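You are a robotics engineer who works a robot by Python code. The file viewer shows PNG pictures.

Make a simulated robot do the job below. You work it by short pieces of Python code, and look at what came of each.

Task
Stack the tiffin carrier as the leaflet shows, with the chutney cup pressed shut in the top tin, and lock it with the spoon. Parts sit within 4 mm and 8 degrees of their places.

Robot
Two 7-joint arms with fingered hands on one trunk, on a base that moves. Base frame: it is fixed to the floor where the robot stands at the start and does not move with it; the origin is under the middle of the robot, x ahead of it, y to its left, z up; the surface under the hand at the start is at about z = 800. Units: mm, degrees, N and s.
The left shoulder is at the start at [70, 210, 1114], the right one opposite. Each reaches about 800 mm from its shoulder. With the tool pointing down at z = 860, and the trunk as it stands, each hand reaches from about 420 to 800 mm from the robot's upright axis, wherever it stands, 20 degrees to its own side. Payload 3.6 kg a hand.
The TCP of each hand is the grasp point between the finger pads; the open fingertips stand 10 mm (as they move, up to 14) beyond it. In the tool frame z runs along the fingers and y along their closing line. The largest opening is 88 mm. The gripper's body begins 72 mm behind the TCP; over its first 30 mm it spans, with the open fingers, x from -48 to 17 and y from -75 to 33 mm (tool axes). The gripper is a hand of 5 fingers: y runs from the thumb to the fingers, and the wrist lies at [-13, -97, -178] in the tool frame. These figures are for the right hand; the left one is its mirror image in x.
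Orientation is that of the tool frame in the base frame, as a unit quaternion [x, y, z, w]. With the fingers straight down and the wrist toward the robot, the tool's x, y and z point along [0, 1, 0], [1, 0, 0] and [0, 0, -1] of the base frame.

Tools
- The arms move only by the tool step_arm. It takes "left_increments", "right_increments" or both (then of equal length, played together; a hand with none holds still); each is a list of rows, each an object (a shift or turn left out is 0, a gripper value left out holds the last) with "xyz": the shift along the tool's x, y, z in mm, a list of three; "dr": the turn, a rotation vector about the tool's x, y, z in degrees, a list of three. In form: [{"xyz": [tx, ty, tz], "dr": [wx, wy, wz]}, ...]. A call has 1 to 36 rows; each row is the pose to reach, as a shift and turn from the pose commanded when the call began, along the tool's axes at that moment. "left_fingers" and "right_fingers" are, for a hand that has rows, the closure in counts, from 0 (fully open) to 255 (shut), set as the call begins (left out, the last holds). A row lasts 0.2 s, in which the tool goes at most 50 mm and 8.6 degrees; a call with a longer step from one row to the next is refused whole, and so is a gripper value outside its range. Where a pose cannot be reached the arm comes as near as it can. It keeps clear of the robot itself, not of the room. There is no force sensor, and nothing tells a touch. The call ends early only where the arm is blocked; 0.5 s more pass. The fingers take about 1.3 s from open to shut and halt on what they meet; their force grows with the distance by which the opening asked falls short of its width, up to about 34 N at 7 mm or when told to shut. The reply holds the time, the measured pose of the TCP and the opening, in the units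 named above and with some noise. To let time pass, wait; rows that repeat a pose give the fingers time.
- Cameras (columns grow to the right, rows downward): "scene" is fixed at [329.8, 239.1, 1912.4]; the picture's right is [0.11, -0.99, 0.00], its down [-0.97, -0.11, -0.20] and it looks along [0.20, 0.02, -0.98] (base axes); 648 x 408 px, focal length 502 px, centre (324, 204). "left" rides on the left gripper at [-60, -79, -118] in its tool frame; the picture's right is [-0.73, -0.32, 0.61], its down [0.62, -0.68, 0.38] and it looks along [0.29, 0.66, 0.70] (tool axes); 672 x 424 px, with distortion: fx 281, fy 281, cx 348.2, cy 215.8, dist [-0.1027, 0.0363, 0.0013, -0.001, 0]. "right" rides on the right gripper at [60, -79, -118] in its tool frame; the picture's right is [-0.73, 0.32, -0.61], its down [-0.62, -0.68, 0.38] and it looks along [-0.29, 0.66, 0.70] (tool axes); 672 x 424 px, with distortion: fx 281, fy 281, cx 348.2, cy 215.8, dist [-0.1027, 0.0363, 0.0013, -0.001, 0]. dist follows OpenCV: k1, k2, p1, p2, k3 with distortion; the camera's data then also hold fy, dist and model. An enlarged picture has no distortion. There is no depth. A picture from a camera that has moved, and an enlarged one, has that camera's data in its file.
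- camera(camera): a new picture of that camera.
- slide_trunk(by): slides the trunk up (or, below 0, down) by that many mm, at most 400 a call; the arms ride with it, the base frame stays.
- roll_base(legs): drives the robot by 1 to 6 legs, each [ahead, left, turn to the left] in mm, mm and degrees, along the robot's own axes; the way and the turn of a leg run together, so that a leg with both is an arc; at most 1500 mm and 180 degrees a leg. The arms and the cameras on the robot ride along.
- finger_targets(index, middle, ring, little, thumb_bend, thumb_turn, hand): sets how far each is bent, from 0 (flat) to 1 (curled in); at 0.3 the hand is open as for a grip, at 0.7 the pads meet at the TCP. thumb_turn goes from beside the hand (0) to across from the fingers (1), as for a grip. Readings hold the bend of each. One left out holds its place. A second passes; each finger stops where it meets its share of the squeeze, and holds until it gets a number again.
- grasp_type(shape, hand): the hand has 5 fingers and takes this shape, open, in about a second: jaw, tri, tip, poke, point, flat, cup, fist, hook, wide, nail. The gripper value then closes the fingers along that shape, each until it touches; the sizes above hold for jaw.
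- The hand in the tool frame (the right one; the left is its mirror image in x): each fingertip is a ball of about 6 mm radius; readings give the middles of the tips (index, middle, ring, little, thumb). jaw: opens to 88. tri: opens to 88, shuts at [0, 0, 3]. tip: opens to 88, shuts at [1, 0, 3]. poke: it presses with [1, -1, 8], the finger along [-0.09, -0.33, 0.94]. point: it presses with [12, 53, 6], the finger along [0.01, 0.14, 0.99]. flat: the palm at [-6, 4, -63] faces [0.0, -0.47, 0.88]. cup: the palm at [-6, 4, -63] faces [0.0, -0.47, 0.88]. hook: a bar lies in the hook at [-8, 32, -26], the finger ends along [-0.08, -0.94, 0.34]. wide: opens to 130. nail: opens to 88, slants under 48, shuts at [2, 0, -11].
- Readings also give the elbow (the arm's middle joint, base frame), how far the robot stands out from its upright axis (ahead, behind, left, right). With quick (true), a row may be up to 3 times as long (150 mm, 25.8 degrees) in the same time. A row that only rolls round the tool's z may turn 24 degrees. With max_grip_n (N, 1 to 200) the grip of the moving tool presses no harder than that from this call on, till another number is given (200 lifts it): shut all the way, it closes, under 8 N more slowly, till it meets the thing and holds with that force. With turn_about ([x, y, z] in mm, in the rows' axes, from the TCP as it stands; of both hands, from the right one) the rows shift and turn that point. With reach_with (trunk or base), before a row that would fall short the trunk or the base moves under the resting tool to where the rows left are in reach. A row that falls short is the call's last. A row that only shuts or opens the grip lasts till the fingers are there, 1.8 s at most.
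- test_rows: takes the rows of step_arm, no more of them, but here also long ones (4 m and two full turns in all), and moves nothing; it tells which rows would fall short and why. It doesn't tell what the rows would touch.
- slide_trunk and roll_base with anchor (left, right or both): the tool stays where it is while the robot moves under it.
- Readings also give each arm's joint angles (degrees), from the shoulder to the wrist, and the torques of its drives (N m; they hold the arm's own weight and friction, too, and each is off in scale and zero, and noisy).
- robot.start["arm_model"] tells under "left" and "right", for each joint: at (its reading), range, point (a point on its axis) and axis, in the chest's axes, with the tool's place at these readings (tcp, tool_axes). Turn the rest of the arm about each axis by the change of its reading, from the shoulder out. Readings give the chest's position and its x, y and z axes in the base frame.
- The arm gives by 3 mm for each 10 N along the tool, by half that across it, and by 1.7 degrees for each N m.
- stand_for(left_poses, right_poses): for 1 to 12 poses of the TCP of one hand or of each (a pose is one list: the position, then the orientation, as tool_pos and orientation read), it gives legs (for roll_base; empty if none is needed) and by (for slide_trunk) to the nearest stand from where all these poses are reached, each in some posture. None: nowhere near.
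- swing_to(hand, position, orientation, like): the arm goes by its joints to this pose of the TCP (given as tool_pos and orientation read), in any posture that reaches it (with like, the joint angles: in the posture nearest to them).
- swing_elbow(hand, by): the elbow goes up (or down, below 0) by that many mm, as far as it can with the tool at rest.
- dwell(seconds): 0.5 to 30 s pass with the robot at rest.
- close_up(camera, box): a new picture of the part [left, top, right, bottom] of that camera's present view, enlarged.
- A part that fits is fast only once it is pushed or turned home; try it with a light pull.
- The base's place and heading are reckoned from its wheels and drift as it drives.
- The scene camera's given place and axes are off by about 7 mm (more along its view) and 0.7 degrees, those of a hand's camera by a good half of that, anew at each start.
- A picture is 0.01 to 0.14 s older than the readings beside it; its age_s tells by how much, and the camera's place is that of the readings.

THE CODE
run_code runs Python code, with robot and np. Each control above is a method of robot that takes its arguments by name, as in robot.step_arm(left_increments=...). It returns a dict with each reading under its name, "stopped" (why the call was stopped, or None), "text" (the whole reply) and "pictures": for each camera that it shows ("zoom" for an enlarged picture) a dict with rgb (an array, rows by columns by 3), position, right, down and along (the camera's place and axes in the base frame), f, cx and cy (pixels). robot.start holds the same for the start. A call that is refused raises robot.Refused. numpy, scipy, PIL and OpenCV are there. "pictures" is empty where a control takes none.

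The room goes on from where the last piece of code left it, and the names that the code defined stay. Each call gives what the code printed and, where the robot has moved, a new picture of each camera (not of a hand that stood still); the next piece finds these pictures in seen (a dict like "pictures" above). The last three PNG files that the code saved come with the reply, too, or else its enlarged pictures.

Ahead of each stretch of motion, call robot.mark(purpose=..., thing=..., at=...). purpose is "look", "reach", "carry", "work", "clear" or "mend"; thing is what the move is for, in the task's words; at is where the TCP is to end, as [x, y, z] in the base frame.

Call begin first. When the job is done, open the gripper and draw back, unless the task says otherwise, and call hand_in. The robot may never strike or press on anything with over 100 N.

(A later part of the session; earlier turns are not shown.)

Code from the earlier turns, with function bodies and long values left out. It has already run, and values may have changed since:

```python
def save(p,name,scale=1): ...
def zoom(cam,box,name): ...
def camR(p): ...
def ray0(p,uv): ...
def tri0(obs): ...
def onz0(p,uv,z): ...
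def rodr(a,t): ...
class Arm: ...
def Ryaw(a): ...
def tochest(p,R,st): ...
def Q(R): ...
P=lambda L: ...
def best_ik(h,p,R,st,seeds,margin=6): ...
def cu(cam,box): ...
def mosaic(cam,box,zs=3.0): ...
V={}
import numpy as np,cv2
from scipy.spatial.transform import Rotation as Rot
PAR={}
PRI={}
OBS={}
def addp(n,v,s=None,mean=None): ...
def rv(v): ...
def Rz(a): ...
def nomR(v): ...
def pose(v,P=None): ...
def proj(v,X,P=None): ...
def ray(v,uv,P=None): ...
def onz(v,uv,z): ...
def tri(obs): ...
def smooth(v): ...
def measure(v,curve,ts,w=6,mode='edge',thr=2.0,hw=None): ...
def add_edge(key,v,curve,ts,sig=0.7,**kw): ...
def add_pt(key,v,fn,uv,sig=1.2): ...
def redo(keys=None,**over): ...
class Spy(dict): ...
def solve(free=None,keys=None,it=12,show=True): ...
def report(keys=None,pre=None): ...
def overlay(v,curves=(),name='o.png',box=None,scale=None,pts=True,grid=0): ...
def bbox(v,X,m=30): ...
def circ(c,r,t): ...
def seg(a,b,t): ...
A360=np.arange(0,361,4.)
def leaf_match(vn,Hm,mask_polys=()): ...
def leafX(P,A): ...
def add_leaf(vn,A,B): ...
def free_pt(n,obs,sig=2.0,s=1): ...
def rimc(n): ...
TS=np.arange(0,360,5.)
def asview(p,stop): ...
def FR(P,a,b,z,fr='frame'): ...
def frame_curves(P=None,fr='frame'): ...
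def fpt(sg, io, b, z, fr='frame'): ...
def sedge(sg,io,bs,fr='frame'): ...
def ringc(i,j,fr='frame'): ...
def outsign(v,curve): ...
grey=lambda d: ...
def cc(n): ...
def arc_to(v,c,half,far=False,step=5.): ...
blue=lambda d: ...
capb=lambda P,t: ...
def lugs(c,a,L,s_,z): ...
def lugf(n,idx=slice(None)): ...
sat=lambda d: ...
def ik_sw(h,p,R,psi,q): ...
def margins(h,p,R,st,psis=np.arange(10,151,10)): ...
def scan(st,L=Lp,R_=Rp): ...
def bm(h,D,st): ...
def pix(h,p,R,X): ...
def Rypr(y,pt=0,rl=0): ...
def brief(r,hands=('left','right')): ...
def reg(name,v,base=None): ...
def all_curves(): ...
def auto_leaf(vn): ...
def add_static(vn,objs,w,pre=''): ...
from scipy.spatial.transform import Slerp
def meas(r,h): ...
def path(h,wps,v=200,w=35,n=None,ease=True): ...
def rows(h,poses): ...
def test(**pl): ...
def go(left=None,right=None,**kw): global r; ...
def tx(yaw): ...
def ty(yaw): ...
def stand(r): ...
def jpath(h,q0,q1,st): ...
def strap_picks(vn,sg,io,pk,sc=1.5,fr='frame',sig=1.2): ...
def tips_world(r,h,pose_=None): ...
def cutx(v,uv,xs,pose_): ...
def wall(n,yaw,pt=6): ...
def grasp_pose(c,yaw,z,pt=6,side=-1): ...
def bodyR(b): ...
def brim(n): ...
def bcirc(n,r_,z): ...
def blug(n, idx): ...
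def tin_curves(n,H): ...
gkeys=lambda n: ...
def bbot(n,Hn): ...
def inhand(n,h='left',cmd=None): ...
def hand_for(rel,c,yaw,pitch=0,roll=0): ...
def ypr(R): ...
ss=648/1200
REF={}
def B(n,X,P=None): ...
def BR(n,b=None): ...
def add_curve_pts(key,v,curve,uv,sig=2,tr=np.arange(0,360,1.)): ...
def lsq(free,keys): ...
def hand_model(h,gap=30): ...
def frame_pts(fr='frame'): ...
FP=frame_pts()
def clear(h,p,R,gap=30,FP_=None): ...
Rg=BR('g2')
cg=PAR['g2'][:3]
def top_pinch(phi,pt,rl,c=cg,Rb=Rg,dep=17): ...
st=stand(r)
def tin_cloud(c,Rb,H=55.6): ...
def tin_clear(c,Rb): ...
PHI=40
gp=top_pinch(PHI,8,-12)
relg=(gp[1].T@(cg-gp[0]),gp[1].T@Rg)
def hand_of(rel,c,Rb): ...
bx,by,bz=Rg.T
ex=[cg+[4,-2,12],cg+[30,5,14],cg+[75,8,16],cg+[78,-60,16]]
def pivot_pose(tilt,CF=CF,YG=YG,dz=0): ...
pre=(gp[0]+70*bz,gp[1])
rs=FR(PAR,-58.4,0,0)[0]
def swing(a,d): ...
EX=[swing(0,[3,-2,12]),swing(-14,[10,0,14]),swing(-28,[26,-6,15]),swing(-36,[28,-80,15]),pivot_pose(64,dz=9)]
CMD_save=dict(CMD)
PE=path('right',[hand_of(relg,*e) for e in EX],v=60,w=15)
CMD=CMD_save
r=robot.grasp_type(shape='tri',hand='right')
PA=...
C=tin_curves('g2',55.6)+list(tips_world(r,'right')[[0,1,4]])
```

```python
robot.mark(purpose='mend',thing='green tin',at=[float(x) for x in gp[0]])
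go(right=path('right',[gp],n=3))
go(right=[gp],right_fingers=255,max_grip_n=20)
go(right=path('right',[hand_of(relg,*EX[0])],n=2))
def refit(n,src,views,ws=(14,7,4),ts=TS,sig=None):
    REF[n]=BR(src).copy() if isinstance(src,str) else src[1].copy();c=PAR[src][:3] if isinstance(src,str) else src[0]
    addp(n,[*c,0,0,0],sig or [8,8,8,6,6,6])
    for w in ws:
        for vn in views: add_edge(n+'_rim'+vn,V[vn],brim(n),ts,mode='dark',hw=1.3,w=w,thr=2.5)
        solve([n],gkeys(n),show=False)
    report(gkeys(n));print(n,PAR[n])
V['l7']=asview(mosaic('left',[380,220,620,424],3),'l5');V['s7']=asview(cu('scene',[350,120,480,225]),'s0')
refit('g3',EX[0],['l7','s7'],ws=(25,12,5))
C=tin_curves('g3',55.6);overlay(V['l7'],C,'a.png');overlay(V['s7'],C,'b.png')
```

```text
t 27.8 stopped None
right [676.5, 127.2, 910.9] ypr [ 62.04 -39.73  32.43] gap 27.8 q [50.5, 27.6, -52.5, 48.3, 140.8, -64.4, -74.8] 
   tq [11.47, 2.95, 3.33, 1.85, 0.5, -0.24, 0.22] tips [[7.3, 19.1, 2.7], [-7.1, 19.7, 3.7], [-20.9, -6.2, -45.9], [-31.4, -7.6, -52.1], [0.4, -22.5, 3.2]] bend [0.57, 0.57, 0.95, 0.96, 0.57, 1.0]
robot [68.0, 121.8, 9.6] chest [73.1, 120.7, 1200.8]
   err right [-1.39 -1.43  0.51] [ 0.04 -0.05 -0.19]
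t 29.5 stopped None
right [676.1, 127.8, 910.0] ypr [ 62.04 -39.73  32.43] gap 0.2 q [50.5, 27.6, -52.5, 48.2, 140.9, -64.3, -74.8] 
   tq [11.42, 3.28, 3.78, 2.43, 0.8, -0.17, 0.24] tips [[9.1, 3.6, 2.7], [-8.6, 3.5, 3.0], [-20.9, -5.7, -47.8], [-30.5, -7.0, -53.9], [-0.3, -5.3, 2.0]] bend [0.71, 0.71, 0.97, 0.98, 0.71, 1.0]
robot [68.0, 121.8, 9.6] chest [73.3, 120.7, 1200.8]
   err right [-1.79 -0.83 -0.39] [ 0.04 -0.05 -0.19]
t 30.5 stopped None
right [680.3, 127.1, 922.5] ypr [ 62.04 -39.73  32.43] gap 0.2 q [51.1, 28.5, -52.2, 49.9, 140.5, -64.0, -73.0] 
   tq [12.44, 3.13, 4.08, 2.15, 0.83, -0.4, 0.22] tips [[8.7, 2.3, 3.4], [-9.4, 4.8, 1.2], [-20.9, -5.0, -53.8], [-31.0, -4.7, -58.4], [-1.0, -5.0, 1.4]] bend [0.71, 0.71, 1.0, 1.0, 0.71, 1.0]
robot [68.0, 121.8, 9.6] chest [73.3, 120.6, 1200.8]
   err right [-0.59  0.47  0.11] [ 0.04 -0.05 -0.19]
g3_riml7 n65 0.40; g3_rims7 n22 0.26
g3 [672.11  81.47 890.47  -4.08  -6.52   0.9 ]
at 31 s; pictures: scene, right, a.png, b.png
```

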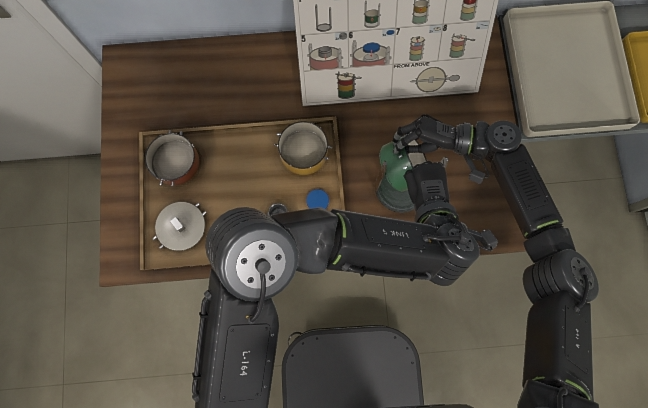

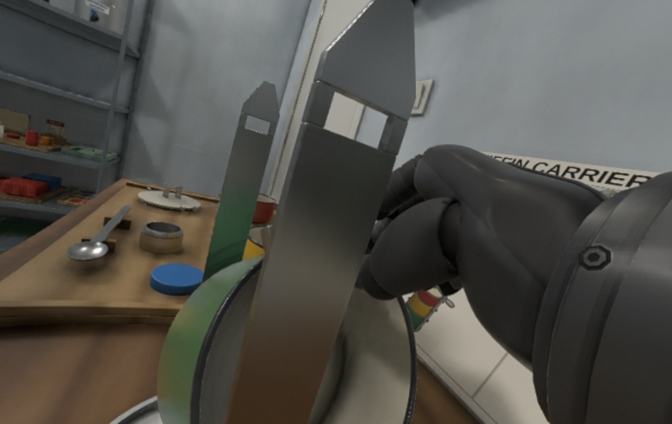

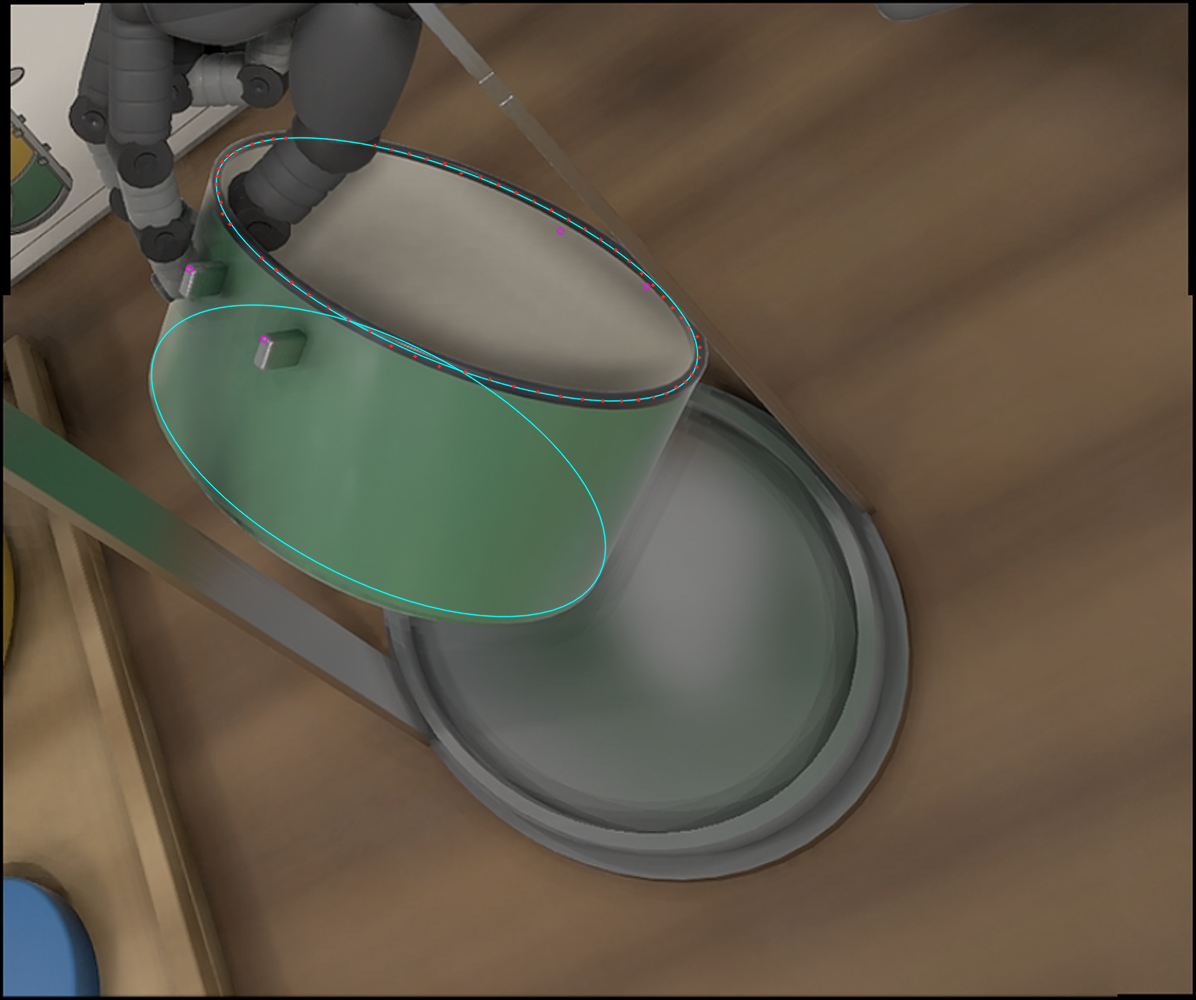

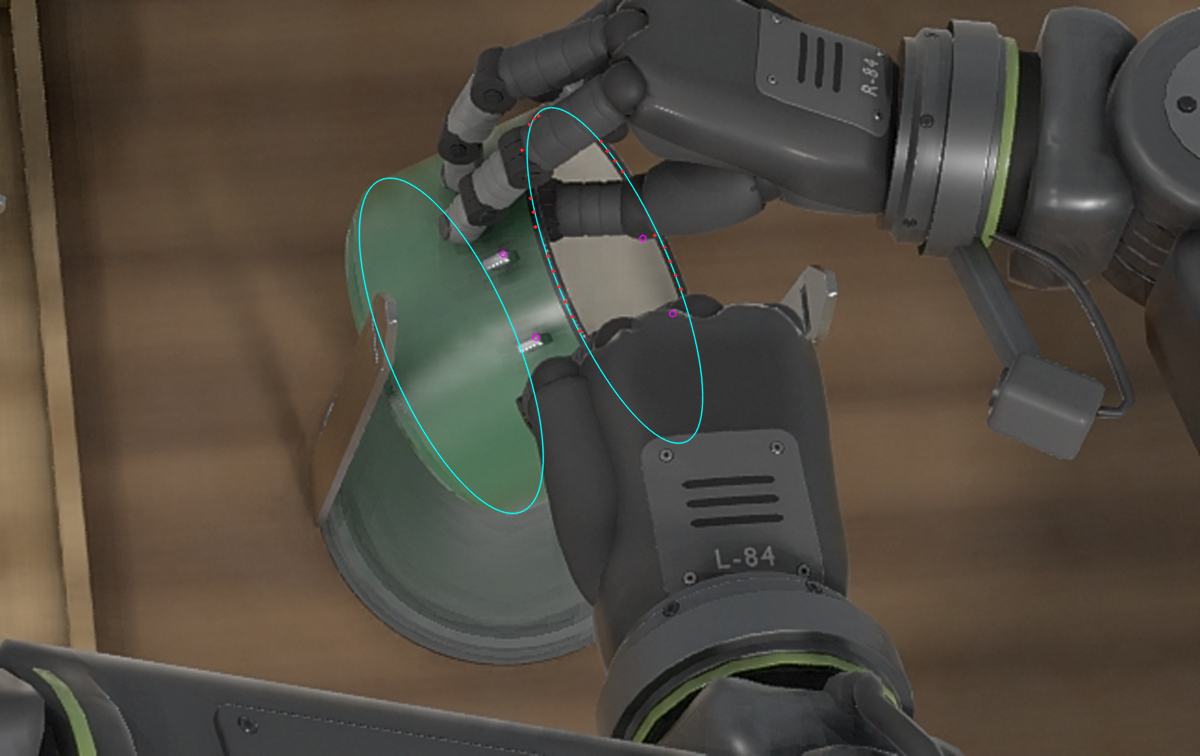

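```python
c3,R3=PAR['g3'][:3].copy(),BR('g3');pC,RC=CMD['right'];relg=(RC.T@(c3-pC),RC.T@R3)
print('axis',R3[:,2],'pinch in body',R3.T@(pC+RC@[0,0,3]-c3),tin_clear(c3,R3))
pb=R3.T@(pC+RC@[0,0,3]-c3);PHI=np.degrees(np.arctan2(pb[0],pb[1]));print(PHI)
def swing(a,d): return rs+Rz(a)@(c3-rs)+d,Rz(a)@R3
CF=np.array([668,-65,864.]);YG=0
EX=[swing(-12,[9,3,2]),swing(-25,[33,-2,3]),swing(-30,[36,-80,3]),pivot_pose(66,CF,YG,dz=12)]
PE=path('right',[hand_of(relg,*e) for e in EX],v=75,w=20);print(len(PE))
for p,R in PE: print(p.round(),ypr(R).round(),[float(x) if x else x for x in tin_clear(p+R@relg[0],R@relg[1])],clear('right',p,R))
test(right=PE+[hand_of(relg,*pivot_pose(t,CF,YG)) for t in(64,50,35,20,0)])
```

```text
axis [ 0.31 -0.77  0.55] pinch in body [ 32.64  42.78 -17.61] (np.float64(7.2), np.float64(1.2), np.float64(813.5), np.float64(813.5))
37.34750323386214
25
[686. 125. 923.] [ 60. -40.  32.] [9.2, 1.1, 813.8, 813.8] (21, 100, 159)
[693. 123. 923.] [ 57. -40.  32.] [13.0, 1.5, 814.4, 814.4] (23, 100, 154)
[702. 121. 924.] [ 53. -40.  32.] [17.6, 2.9, 815.1, 815.1] (23, 101, 149)
[712. 117. 924.] [ 49. -40.  32.] [24.5, 4.8, 815.6, 815.6] (22, 102, 143)
[723. 111. 925.] [ 45. -40.  32.] [34.0, 7.5, 815.9, 816.9] (20, 102, 136)
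[735. 105. 925.] [ 41. -40.  32.] [44.9, 12.0, 816.2, 820.0] (20, 102, 129)
[743.  96. 925.] [ 37. -40.  32.] [55.4, 14.1, 816.4, 824.6] (22, 102, 125)
[747.  84. 925.] [ 36. -40.  32.] [66.3, 14.1, 816.5, 828.5] (33, 103, 124)
[749.  69. 925.] [ 35. -40.  32.] [77.1, 15.4, 816.5, 835.2] (46, 103, 126)
[750.  54. 925.] [ 35. -40.  32.] [88.7, 17.6, 816.5, 843.0] (59, 103, 128)
[751.  40. 925.] [ 34. -40.  32.] [100.7, 20.4, 816.5, 863.0] (71, 103, 129)
[752.  25. 925.] [ 33. -40.  32.] [112.4, 22.6, 816.5, None] (79, 103, 132)
[748.  12. 925.] [ 32. -40.  32.] [121.2, 22.6, 816.2, None] (82, 102, 138)
[740.   1. 926.] [ 32. -42.  30.] [127.5, 22.4, 815.4, None] (82, 102, 149)
[730. -10. 926.] [ 32. -44.  28.] [133.0, 23.1, 814.6, None] (82, 102, 161)
[719. -20. 926.] [ 32. -46.  27.] [139.3, 26.0, 813.9, None] (82, 101, 172)
[709. -31. 926.] [ 32. -48.  25.] [146.3, 30.7, 813.3, None] (83, 101, 183)
[699. -41. 926.] [ 32. -50.  23.] [154.0, 37.3, 812.8, None] (83, 101, 195)
[689. -52. 926.] [ 32. -52.  21.] [162.2, 45.4, 812.2, None] (86, 100, 206)
[678. -63. 927.] [ 32. -54.  19.] [170.6, 53.8, 811.8, None] (92, 100, 217)
[668. -73. 927.] [ 33. -55.  16.] [179.1, 62.4, 811.4, None] (99, 95, 229)
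[658. -84. 927.] [ 34. -57.  14.] [188.0, 71.7, 811.1, None] (107, 91, 240)
[648. -95. 927.] [ 34. -59.  12.] [197.4, 81.8, 810.9, None] (116, 86, 251)
[ 640. -102.  927.] [ 35. -61.  10.] [204.6, 89.8, 810.9, None] (123, 82, 260)
[ 636. -107.  927.] [ 36. -61.   8.] [208.6, 94.2, 810.9, None] (127, 80, 264)
every row is in reach
right fingertips at the last pose, as now bent (base frame): [[695.0, -15.0, 846.0], [710.0, -26.0, 849.0], [708.0, -34.0, 906.0], [715.0, -40.0, 913.0], [697.0, -27.0, 848.0]]
at 31 s; pictures: scene
```

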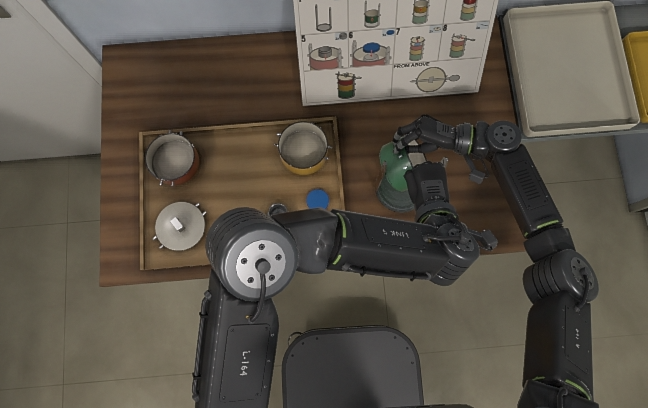

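```python
EX[0]=swing(-10,[11,7,2]);EX[1]=swing(-25,[34,0,3])
PE=path('right',[hand_of(relg,*e) for e in EX],v=75,w=20)
print([[float(x) for x in tin_clear(p+R@relg[0],R@relg[1])[:2]] for p,R in PE[:8]])
robot.mark(purpose='mend',thing='green tin',at=[float(x) for x in PE[-1][0]])
go(right=PE)
V['l8']=asview(mosaic('left',[440,60,672,330],3),'l5');V['s8']=asview(cu('scene',[420,110,550,220]),'s0');reg('r8',mosaic('right',[120,180,420,424],2.2))
refit('g4',EX[-1],['l8','s8','r8'],ws=(25,12,5))
C=tin_curves('g4',55.6);overlay(V['l8'],C,'a.png');overlay(V['r8'],C,'b.png');overlay(V['s8'],C,'c.png')
```

```text
[[8.8, 2.1], [11.9, 4.3], [17.2, 7.0], [25.1, 9.2], [35.0, 11.5], [45.5, 15.1], [55.3, 16.2], [66.0, 15.1]]
t 36.1 stopped None
right [633.0, -107.9, 926.9] ypr [ 34.9  -61.34   8.74] gap 0.2 q [-7.9, 35.3, 9.6, 92.3, 140.2, -39.7, -97.2] 
   tq [4.65, 10.15, 3.97, 3.49, 0.67, -0.5, 0.25] tips [[4.7, 4.3, 2.9], [-9.6, 1.3, 1.9], [-21.8, -4.2, -54.9], [-31.0, -4.7, -58.4], [0.3, -4.0, 1.5]] bend [0.71, 0.72, 1.0, 1.0, 0.71, 1.0]
robot [68.0, 121.8, 9.6] chest [71.9, 120.9, 1202.5]
   err right [-2.71 -1.16 -0.23] [ 0.19  0.02 -0.41]
g4_rims8 n28 0.71; g4_rimr8 n14 0.74
g4 [ 617.63 -128.93  876.28    3.83   -6.69   -0.53]
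at 36 s; pictures: scene, right, a.png, b.png, c.png
```

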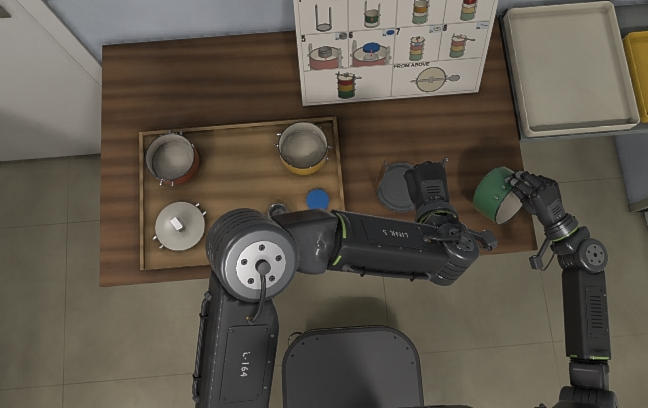

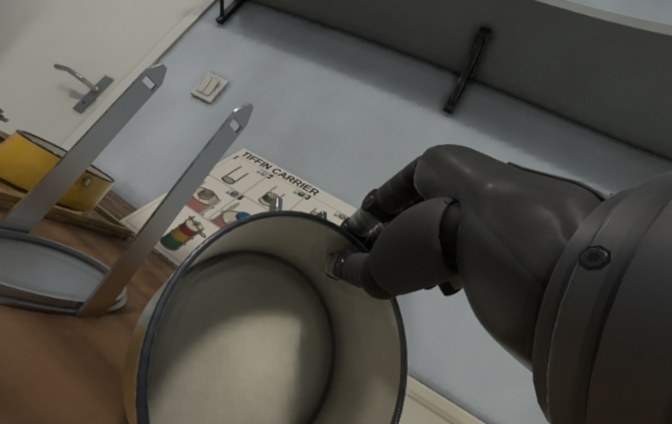

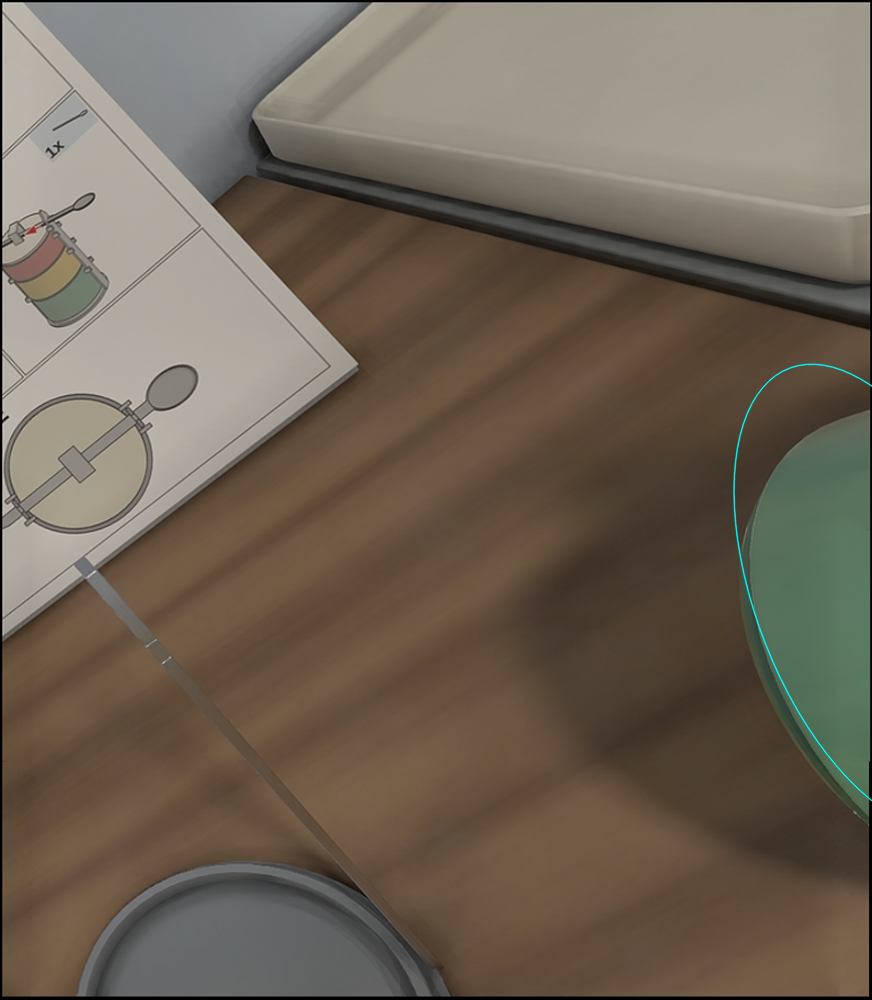

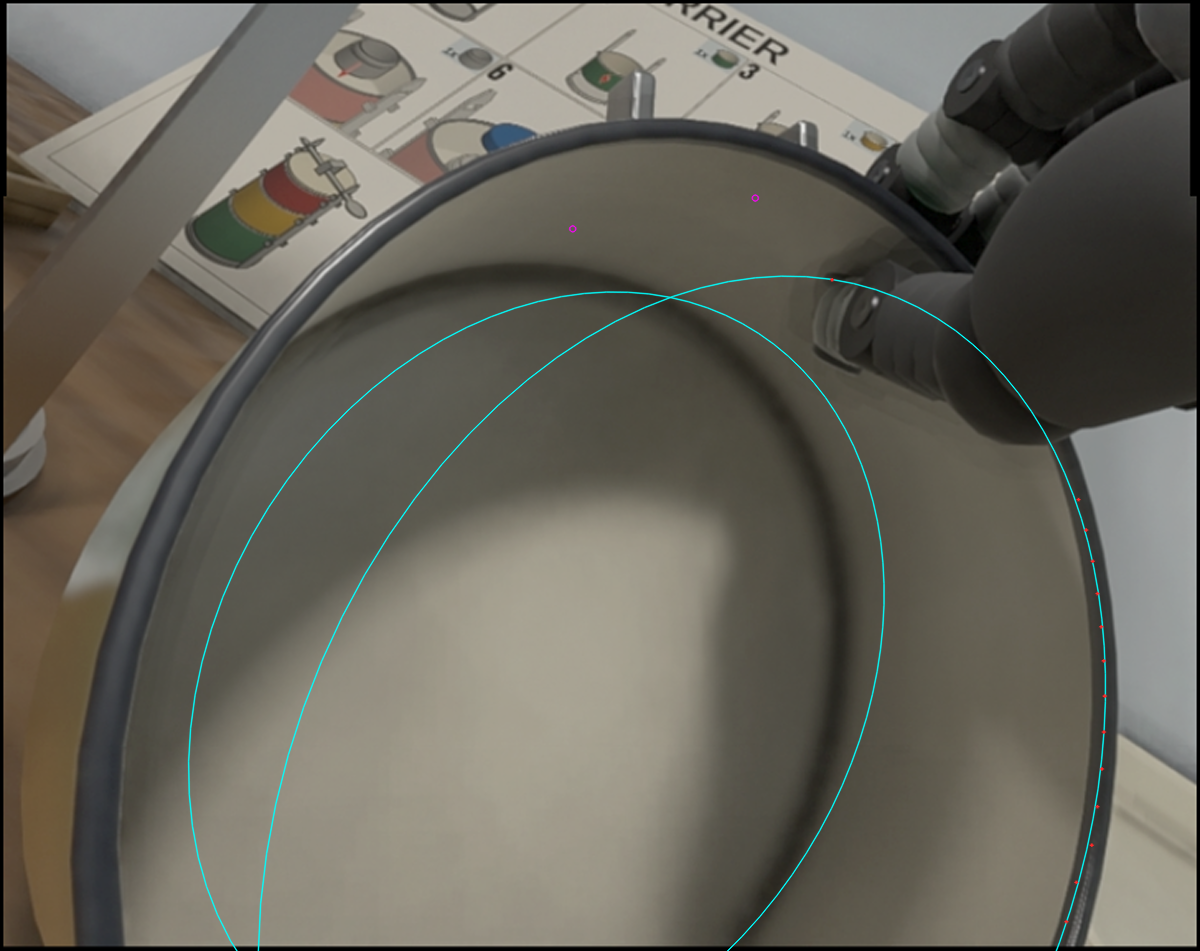

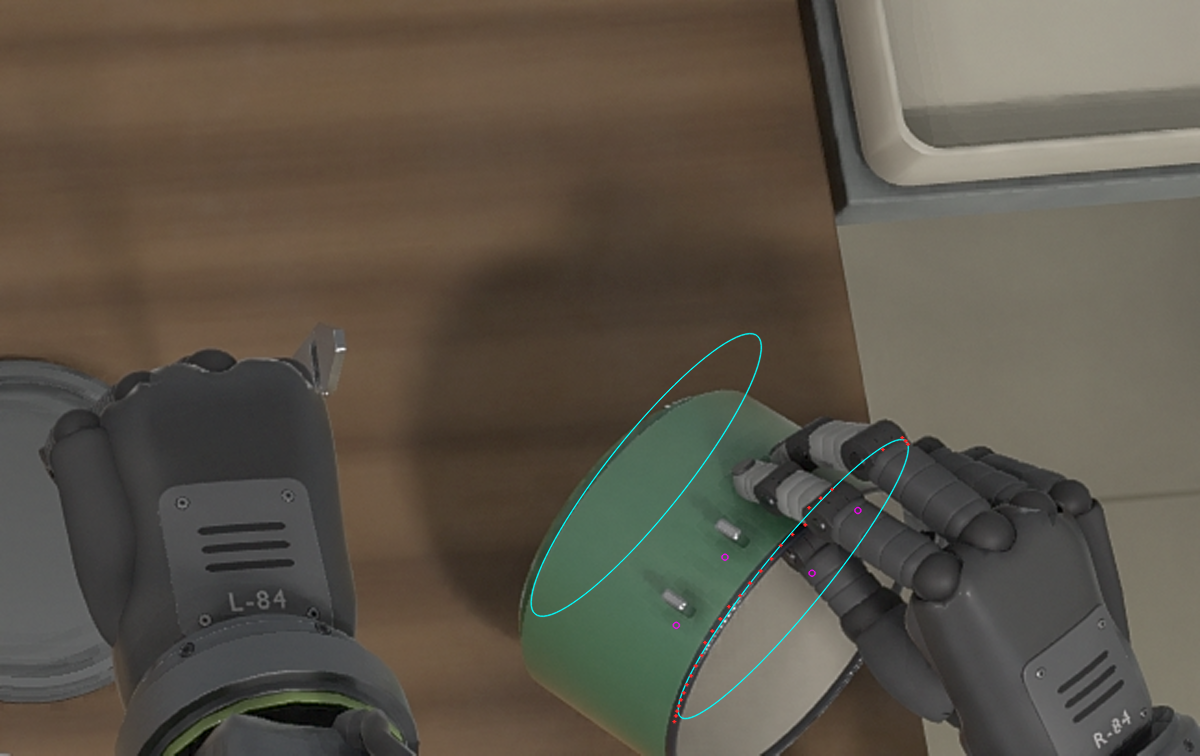

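```python
for k in gkeys('g4'):OBS.pop(k)
addp('g4',[*EX[-1][0],0,0,0],[40,40,40,30,30,30])
s8=V['r8']['rgb'].shape[1]/1200;V['s8b']=asview(cu('scene',[450,145,570,235]),'s0')
add_curve_pts('g4_c1',V['r8'],brim('g4'),np.array([(97,900),(108,680),(200,440),(330,270),(480,168),(660,129),(830,165),(950,258),(1080,500),(1105,700),(1088,880)])*s8)
add_curve_pts('g4_c2',V['s8'],brim('g4'),np.array([(672,745),(690,675),(740,600),(790,545),(860,660),(790,745)])*ss)
add_pt('g4_lug',V['s8'],blug('g4',[2,3]),np.array([(686,606),(739,537)])*ss,2)
add_pt('g4_lugr',V['r8'],blug('g4',[2,3]),np.array([(645,73),(809,122)])*s8,2)
lsq(['g4'],gkeys('g4'));report(gkeys('g4'))
for k in('g4_c1','g4_c2'):OBS.pop(k)
for w in(8,4):
    for vn in('r8','s8b'): add_edge('g4_rim'+vn,V[vn],brim('g4'),TS,mode='dark',hw=1.3,w=w,thr=2.0)
    solve(['g4','n_r8'],gkeys('g4'))
report(gkeys('g4'))
c4,R4=PAR['g4'][:3].copy(),BR('g4');pC,RC=CMD['right']
print('axes',R4.T,'pinch in body',R4.T@(meas(r,'right')[0]+RC@[0,0,3]-c4),tin_clear(c4,R4));X=tin_cloud(c4,R4);print('lowest',X[X[:,2].argmin()]);print('tool axes in body',(R4.T@RC).T)
C=tin_curves('g4',55.6);overlay(V['s8b'],C,'a.png');overlay(V['r8'],C,'b.png')
```

```text
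g4 [ 595.02 -125.23  889.5     5.38   14.47  -10.76]
g4_c1 n11 0.78; g4_c2 n6 1.25; g4_lug n4 1.29; g4_lugr n4 0.29
g4 [ 595.88 -124.72  888.99    5.78   13.92  -11.29] +- [0.21 0.25 0.67 0.19 0.24 0.2 ]
n_r8 [-0.14 -0.36 -0.21  0.02 -0.02 -0.01] +- [0.25 0.34 0.64 0.09 0.1  0.09]
g4 [ 595.84 -124.72  889.03    5.77   13.92  -11.35] +- [0.21 0.25 0.66 0.19 0.24 0.2 ]
n_r8 [-0.19 -0.36 -0.18  0.02 -0.02 -0.02] +- [0.24 0.34 0.64 0.09 0.1  0.09]
g4_lug n4 2.08; g4_lugr n4 0.52; g4_rimr8 n39 0.17; g4_rims8b n59 0.40
axes [[ 0.81 -0.49  0.32]
 [ 0.02  0.57  0.82]
 [-0.58 -0.66  0.48]] pinch in body [ 34.15  41.47 -17.74] (np.float64(199.1), np.float64(86.9), np.float64(814.2), None)
lowest [ 610.43 -107.3   814.19]
tool axes in body [[-0.89  0.46 -0.05]
 [ 0.46  0.89  0.  ]
 [ 0.05 -0.02 -1.  ]]
at 36 s; pictures: a.png, b.png
```

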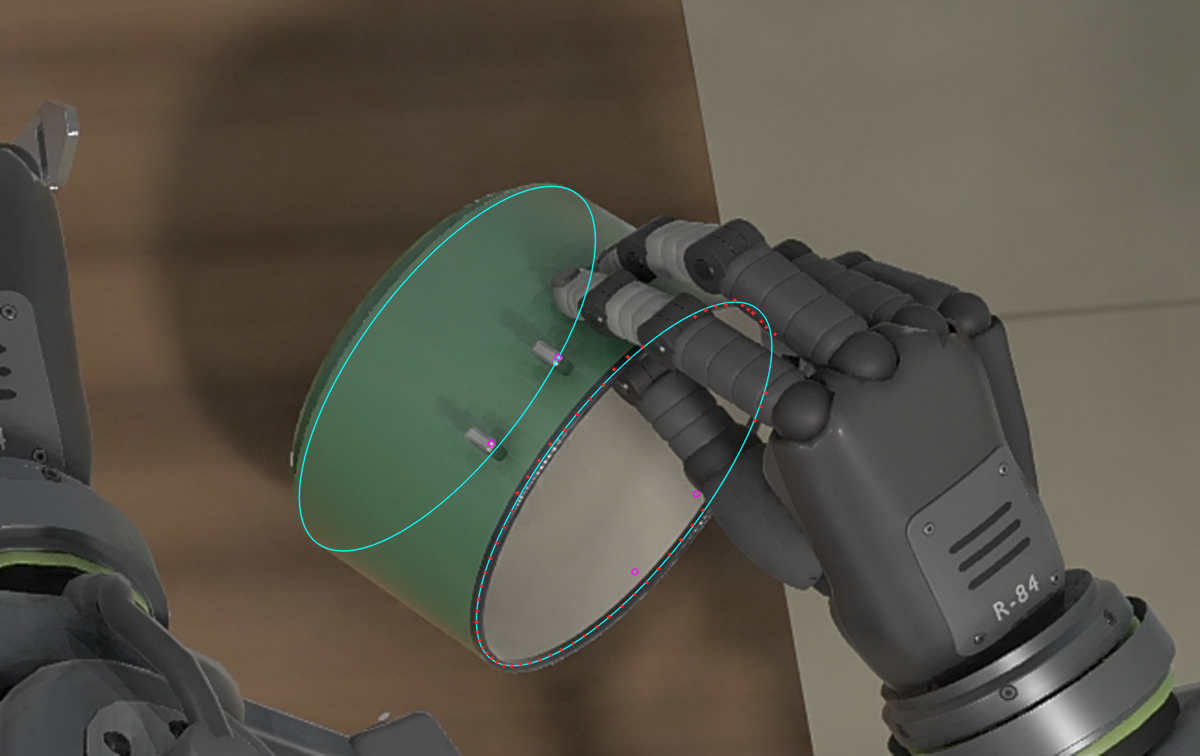

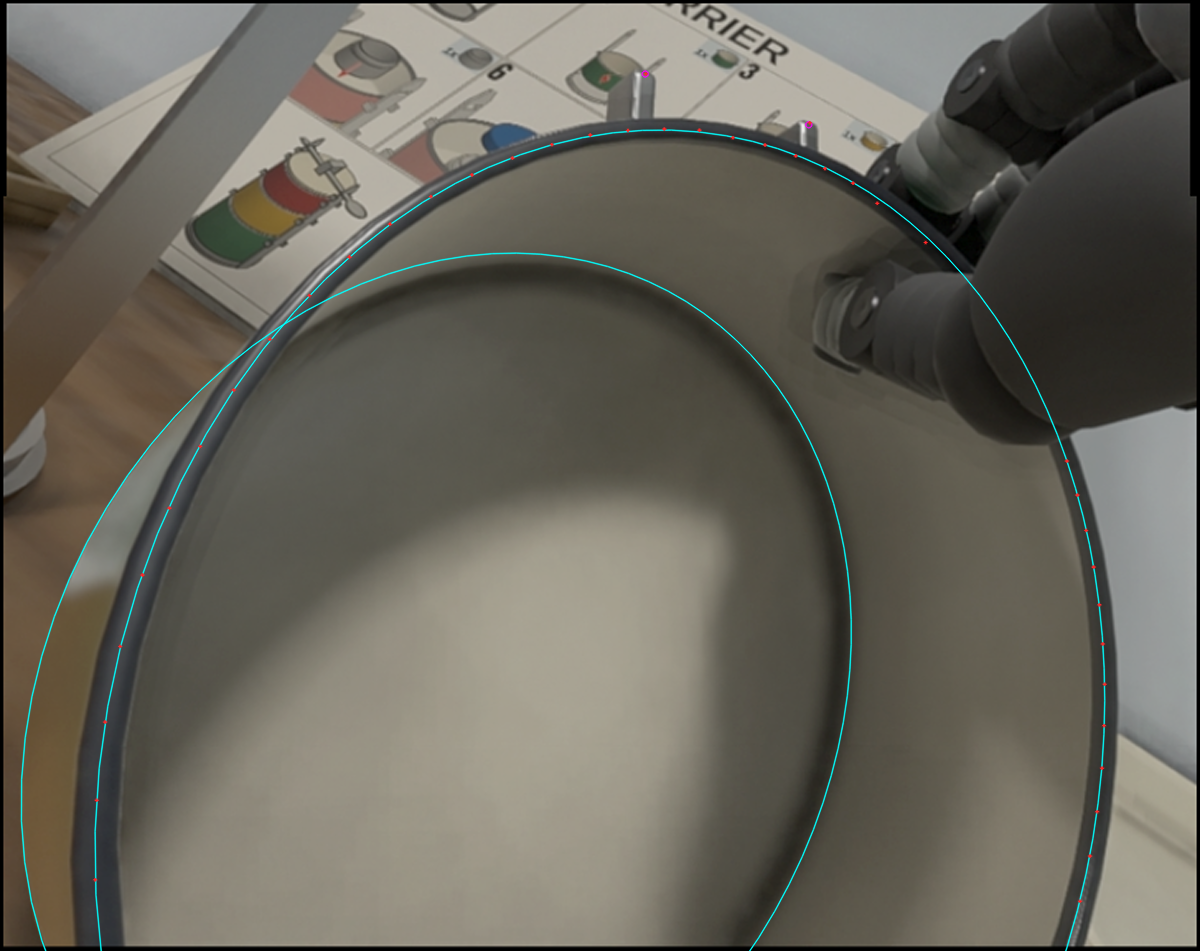

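```python
pC,RC=CMD['right'];relg=(RC.T@(c4-pC),RC.T@R4)
ax4=R4[:,2];tilt=np.degrees(np.arccos(ax4[2]));rax=np.cross(ax4,[0,0,1.]);rax/=np.linalg.norm(rax)
dn=np.cross(ax4,rax);dn*= -np.sign(dn[2]);piv=c4-64*ax4+50*dn;print(tilt,piv)
poses=[];bodies=[]
for a,dz in[(0.5,-7),(2,-13)]+[(a,None) for a in np.linspace(6,tilt,12)]:
    Rt=rv(rax*a);c=piv+Rt@(c4-piv);Rb=Rt@R4;low=tin_cloud(c,Rb)[:,2].min()
    c=c+[0,0,(814.2+dz if dz else 800.3)-low];bodies.append((c,Rb));poses.append(hand_of(relg,c,Rb))
print(bodies[-1][0],bodies[-1][1][:,0],tin_clear(*bodies[-1]),poses[-1][0],ypr(poses[-1][1]),clear('right',*poses[-1]))
t=test(right=poses)
```

```text
61.57488560092306 [ 617.42 -100.44  814.59]
[650.64 -63.07 864.3 ] [ 0.94 -0.35 -0.  ] (np.float64(160.3), np.float64(43.6), np.float64(800.3), None) [698.87 -35.68 847.32] [42.28 -0.26 -2.8 ] (67, 37, 139)
every row is in reach
right fingertips at the last pose, as now bent (base frame): [[697.0, -29.0, 845.0], [706.0, -43.0, 846.0], [707.0, -53.0, 904.0], [713.0, -61.0, 908.0], [694.0, -38.0, 846.0]]
at 36 s; pictures: scene
```

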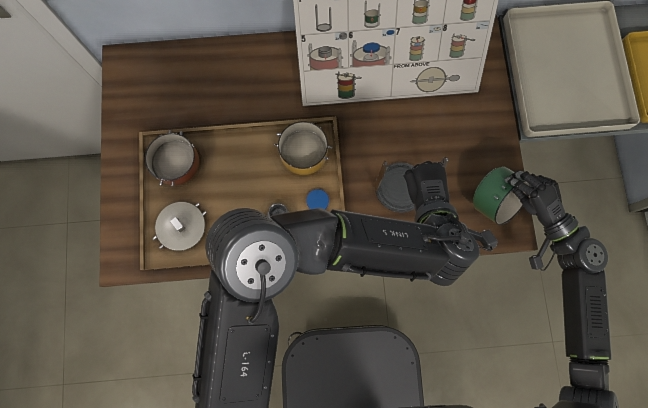

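```python
robot.mark(purpose='mend',thing='green tin',at=[float(x) for x in poses[-1][0]])
go(right=poses)
V['s9']=asview(cu('scene',[440,130,560,220]),'s0');reg('r9',mosaic('right',[120,180,420,424],2.2));V['l9']=asview(mosaic('left',[500,130,672,330],3),'l5')
refit('g5',bodies[-1],['s9','r9','l9'],ws=(25,12,5))
C=tin_curves('g5',55.6);overlay(V['l9'],C,'a.png');overlay(V['r9'],C,'b.png');overlay(V['s9'],C,'c.png')
```

```text
t 39.5 stopped None
right [697.7, -35.6, 848.7] ypr [42.22 -0.47 -3.05] gap 0.2 q [58.8, 52.9, -75.9, 84.1, 70.2, -39.4, -1.2] 
   tq [10.32, 5.3, 5.4, 0.43, -0.17, 0.5, 0.3] tips [[8.0, 2.8, 1.9], [-8.3, 3.6, 4.1], [-21.8, -4.2, -54.9], [-31.0, -4.7, -58.4], [0.3, -4.0, 1.5]] bend [0.71, 0.71, 1.0, 1.0, 0.71, 1.0]
robot [68.0, 121.8, 9.6] chest [73.1, 121.9, 1203.1]
   err right [-1.17  0.08  1.38] [-0.04 -0.32 -0.06]
g5_rims9 n38 0.30; g5_rimr9 n40 0.42; g5_riml9 n35 0.52
g5 [658.83 -71.86 862.71  -0.03  -0.05  -6.69]
at 40 s; pictures: scene, right, a.png, b.png, c.png
```

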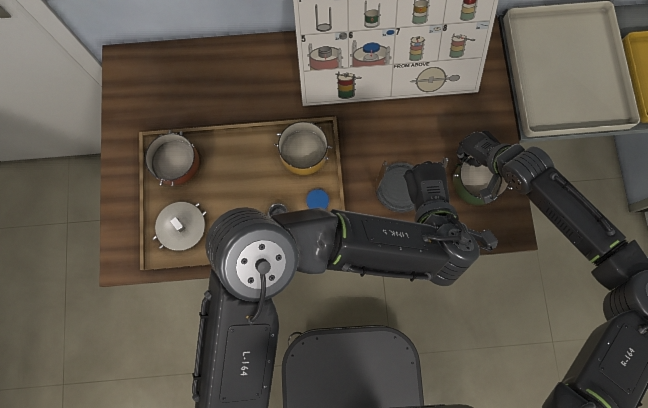

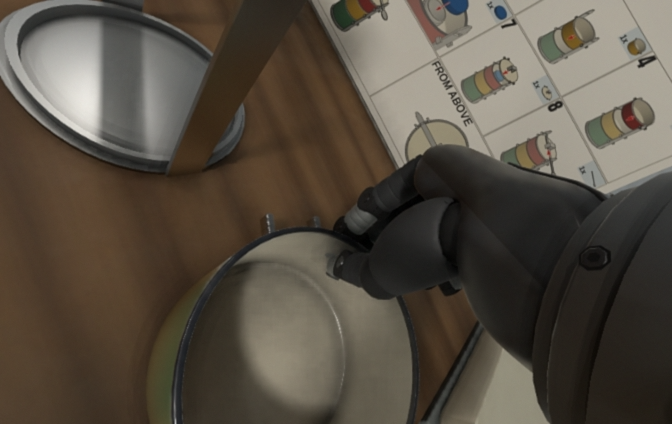

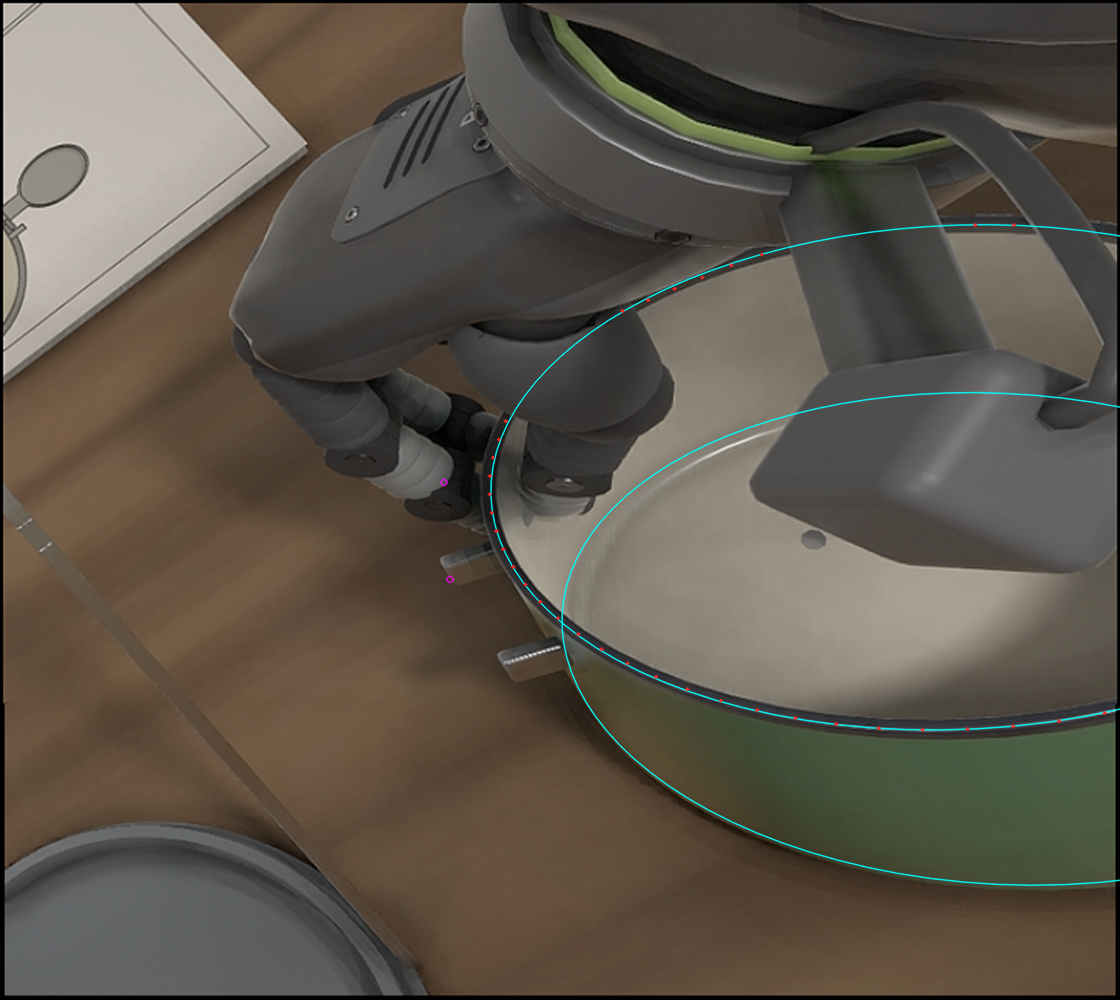

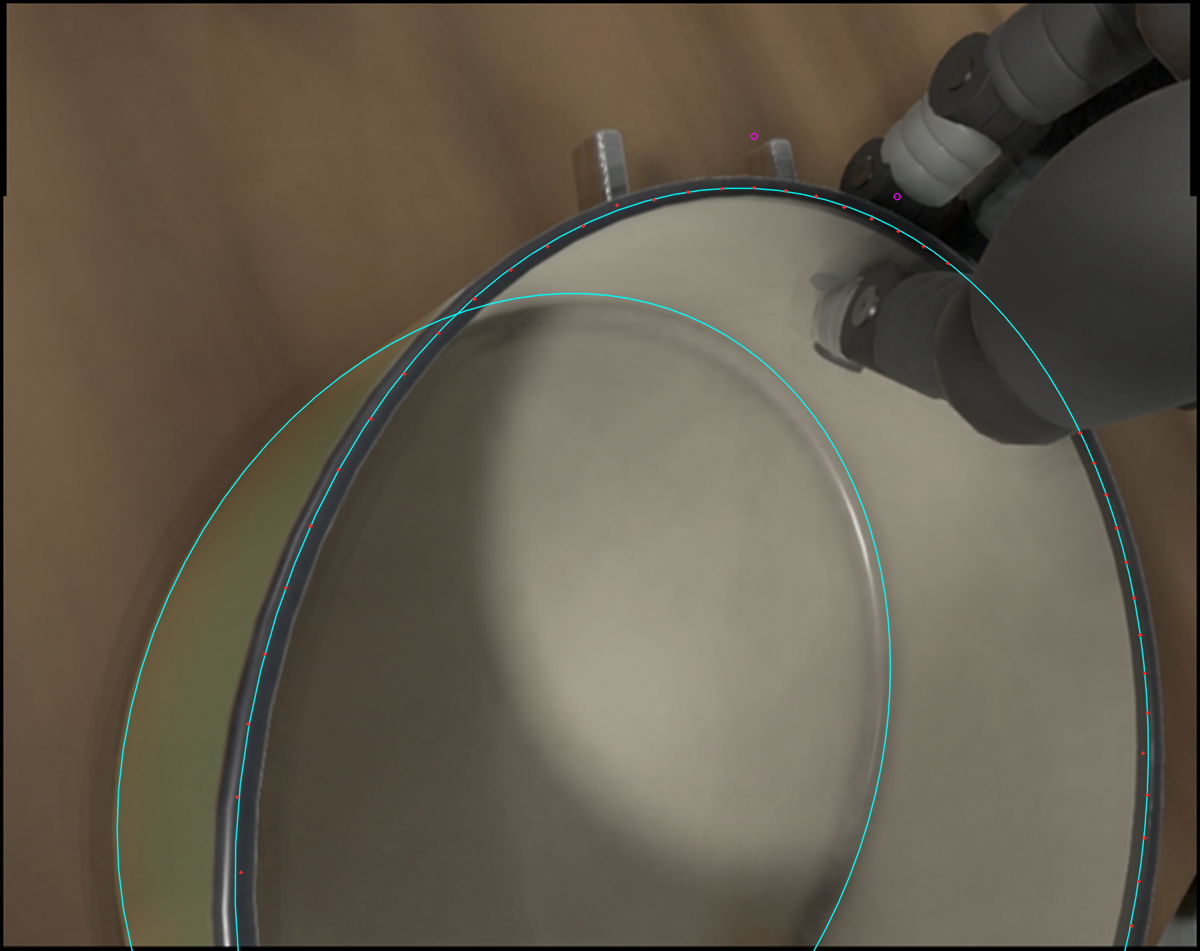

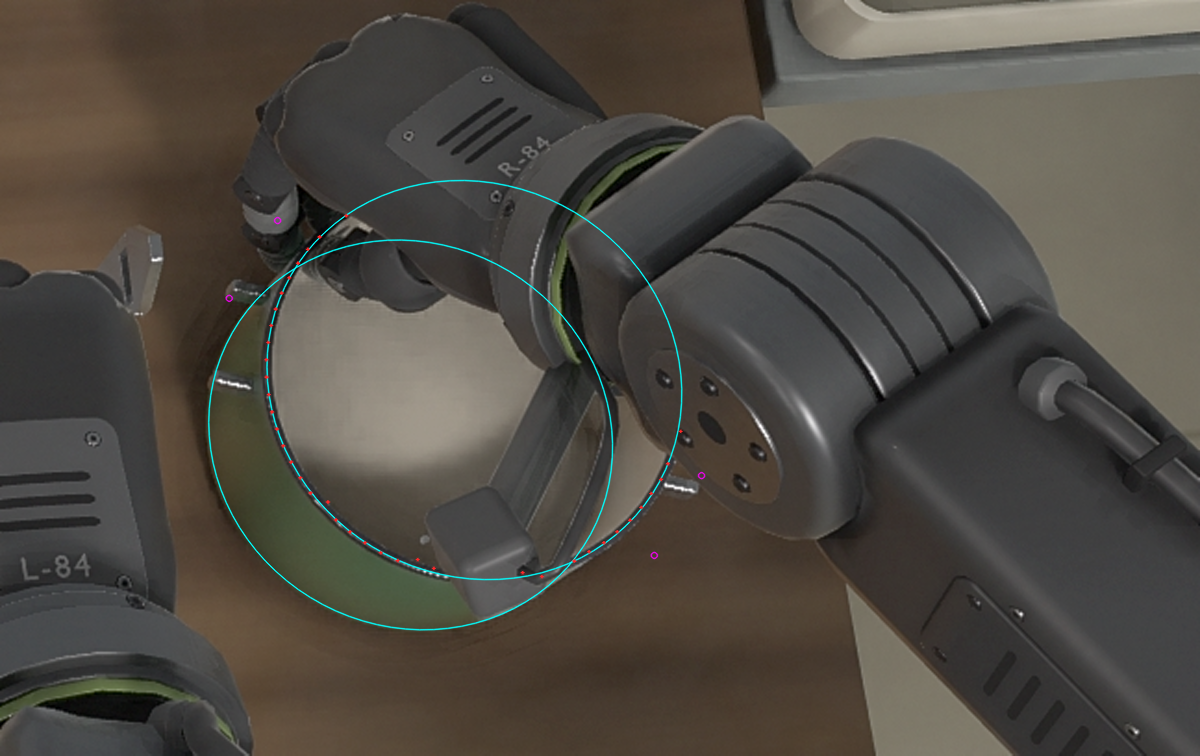

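```python
s9l=V['l9']['rgb'].shape[0]/1000;s9r=V['r9']['rgb'].shape[1]/1200
add_pt('g5_lugl',V['l9'],blug('g5',[2,3]),np.array([(500,658),(442,560)])*s9l,2);add_pt('g5_lugr',V['r9'],blug('g5',[2,3]),np.array([(607,131),(777,140)])*s9r,2)
PRI['g5']=(PAR['g5'].copy(),np.array([20,20,20,5,5,60.]))
lsq(['g5'],gkeys('g5'));auto_leaf('r9') if False else None
solve(['g5','n_r9'],gkeys('g5'));report(gkeys('g5'))
def yaw_of(n): R=BR(n);return np.degrees(np.arctan2(R[1,0],R[0,0]))
print('yaw',yaw_of('g5'))
# frame again
V['l9f']=asview(mosaic('left',[340,195,600,424],3),'l5');V['r9f']=asview(mosaic('right',[0,0,330,190],2.2),'r9')
addp('frame2',PAR['frame'],[5,5,3])
def frame_obs(vn,fr,w,ring=True,straps=()):
    v=V[vn]
    if ring: add_edge('%s_ring%s'%(fr,vn),v,ringc(0,2,fr),np.arange(0,360,5.),mode='+',w=w,thr=1.0)
    for sg,io,bs,z0,z1 in straps: add_edge('%s_s%s%d%d%d'%(fr,vn,sg,io,bs),v,sedge(sg,io,bs,fr),np.linspace(z0,z1,25),w=w,thr=1.0)
for w in(9,4):
    frame_obs('l9f','frame2',w);frame_obs('r9f','frame2',w+3,straps=[(-1,1,1,815,860),(-1,0,-1,815,860)]);solve(['frame2'],gkeys('frame2'))
report(gkeys('frame2'))
C=frame_curves(fr='frame2')+[ringc(0,2,'frame2')(PAR,A360)]
overlay(V['l9f'],C,'a.png');overlay(V['r9f'],C,'b.png')
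```

```text
g5 [657.29 -70.11 864.87  -1.3   -1.26   6.73]
g5 [658.57 -71.59 863.19   0.09  -0.06  -3.87] +- [0.24 0.14 0.39 0.17 0.17 1.06]
n_r9 [ 0.06  0.27  0.01  0.03 -0.03 -0.  ] +- [0.23 0.24 0.35 0.09 0.09 0.1 ]
g5_rims9 n38 0.36; g5_rimr9 n40 0.27; g5_riml9 n35 0.55; g5_lugl n4 37.03; g5_lugr n4 45.15
yaw -24.19020244412644
frame2 [628.67  99.57   9.77] +- [0.04 0.05 0.06]
frame2 [628.67  99.56   9.77] +- [0.04 0.05 0.06]
frame2_ringl9f n72 0.75; frame2_ringr9f n54 0.75; frame2_sr9f-111 n24 0.25; frame2_sr9f-10-1 n25 0.01
at 40 s; pictures: a.png, b.png
```

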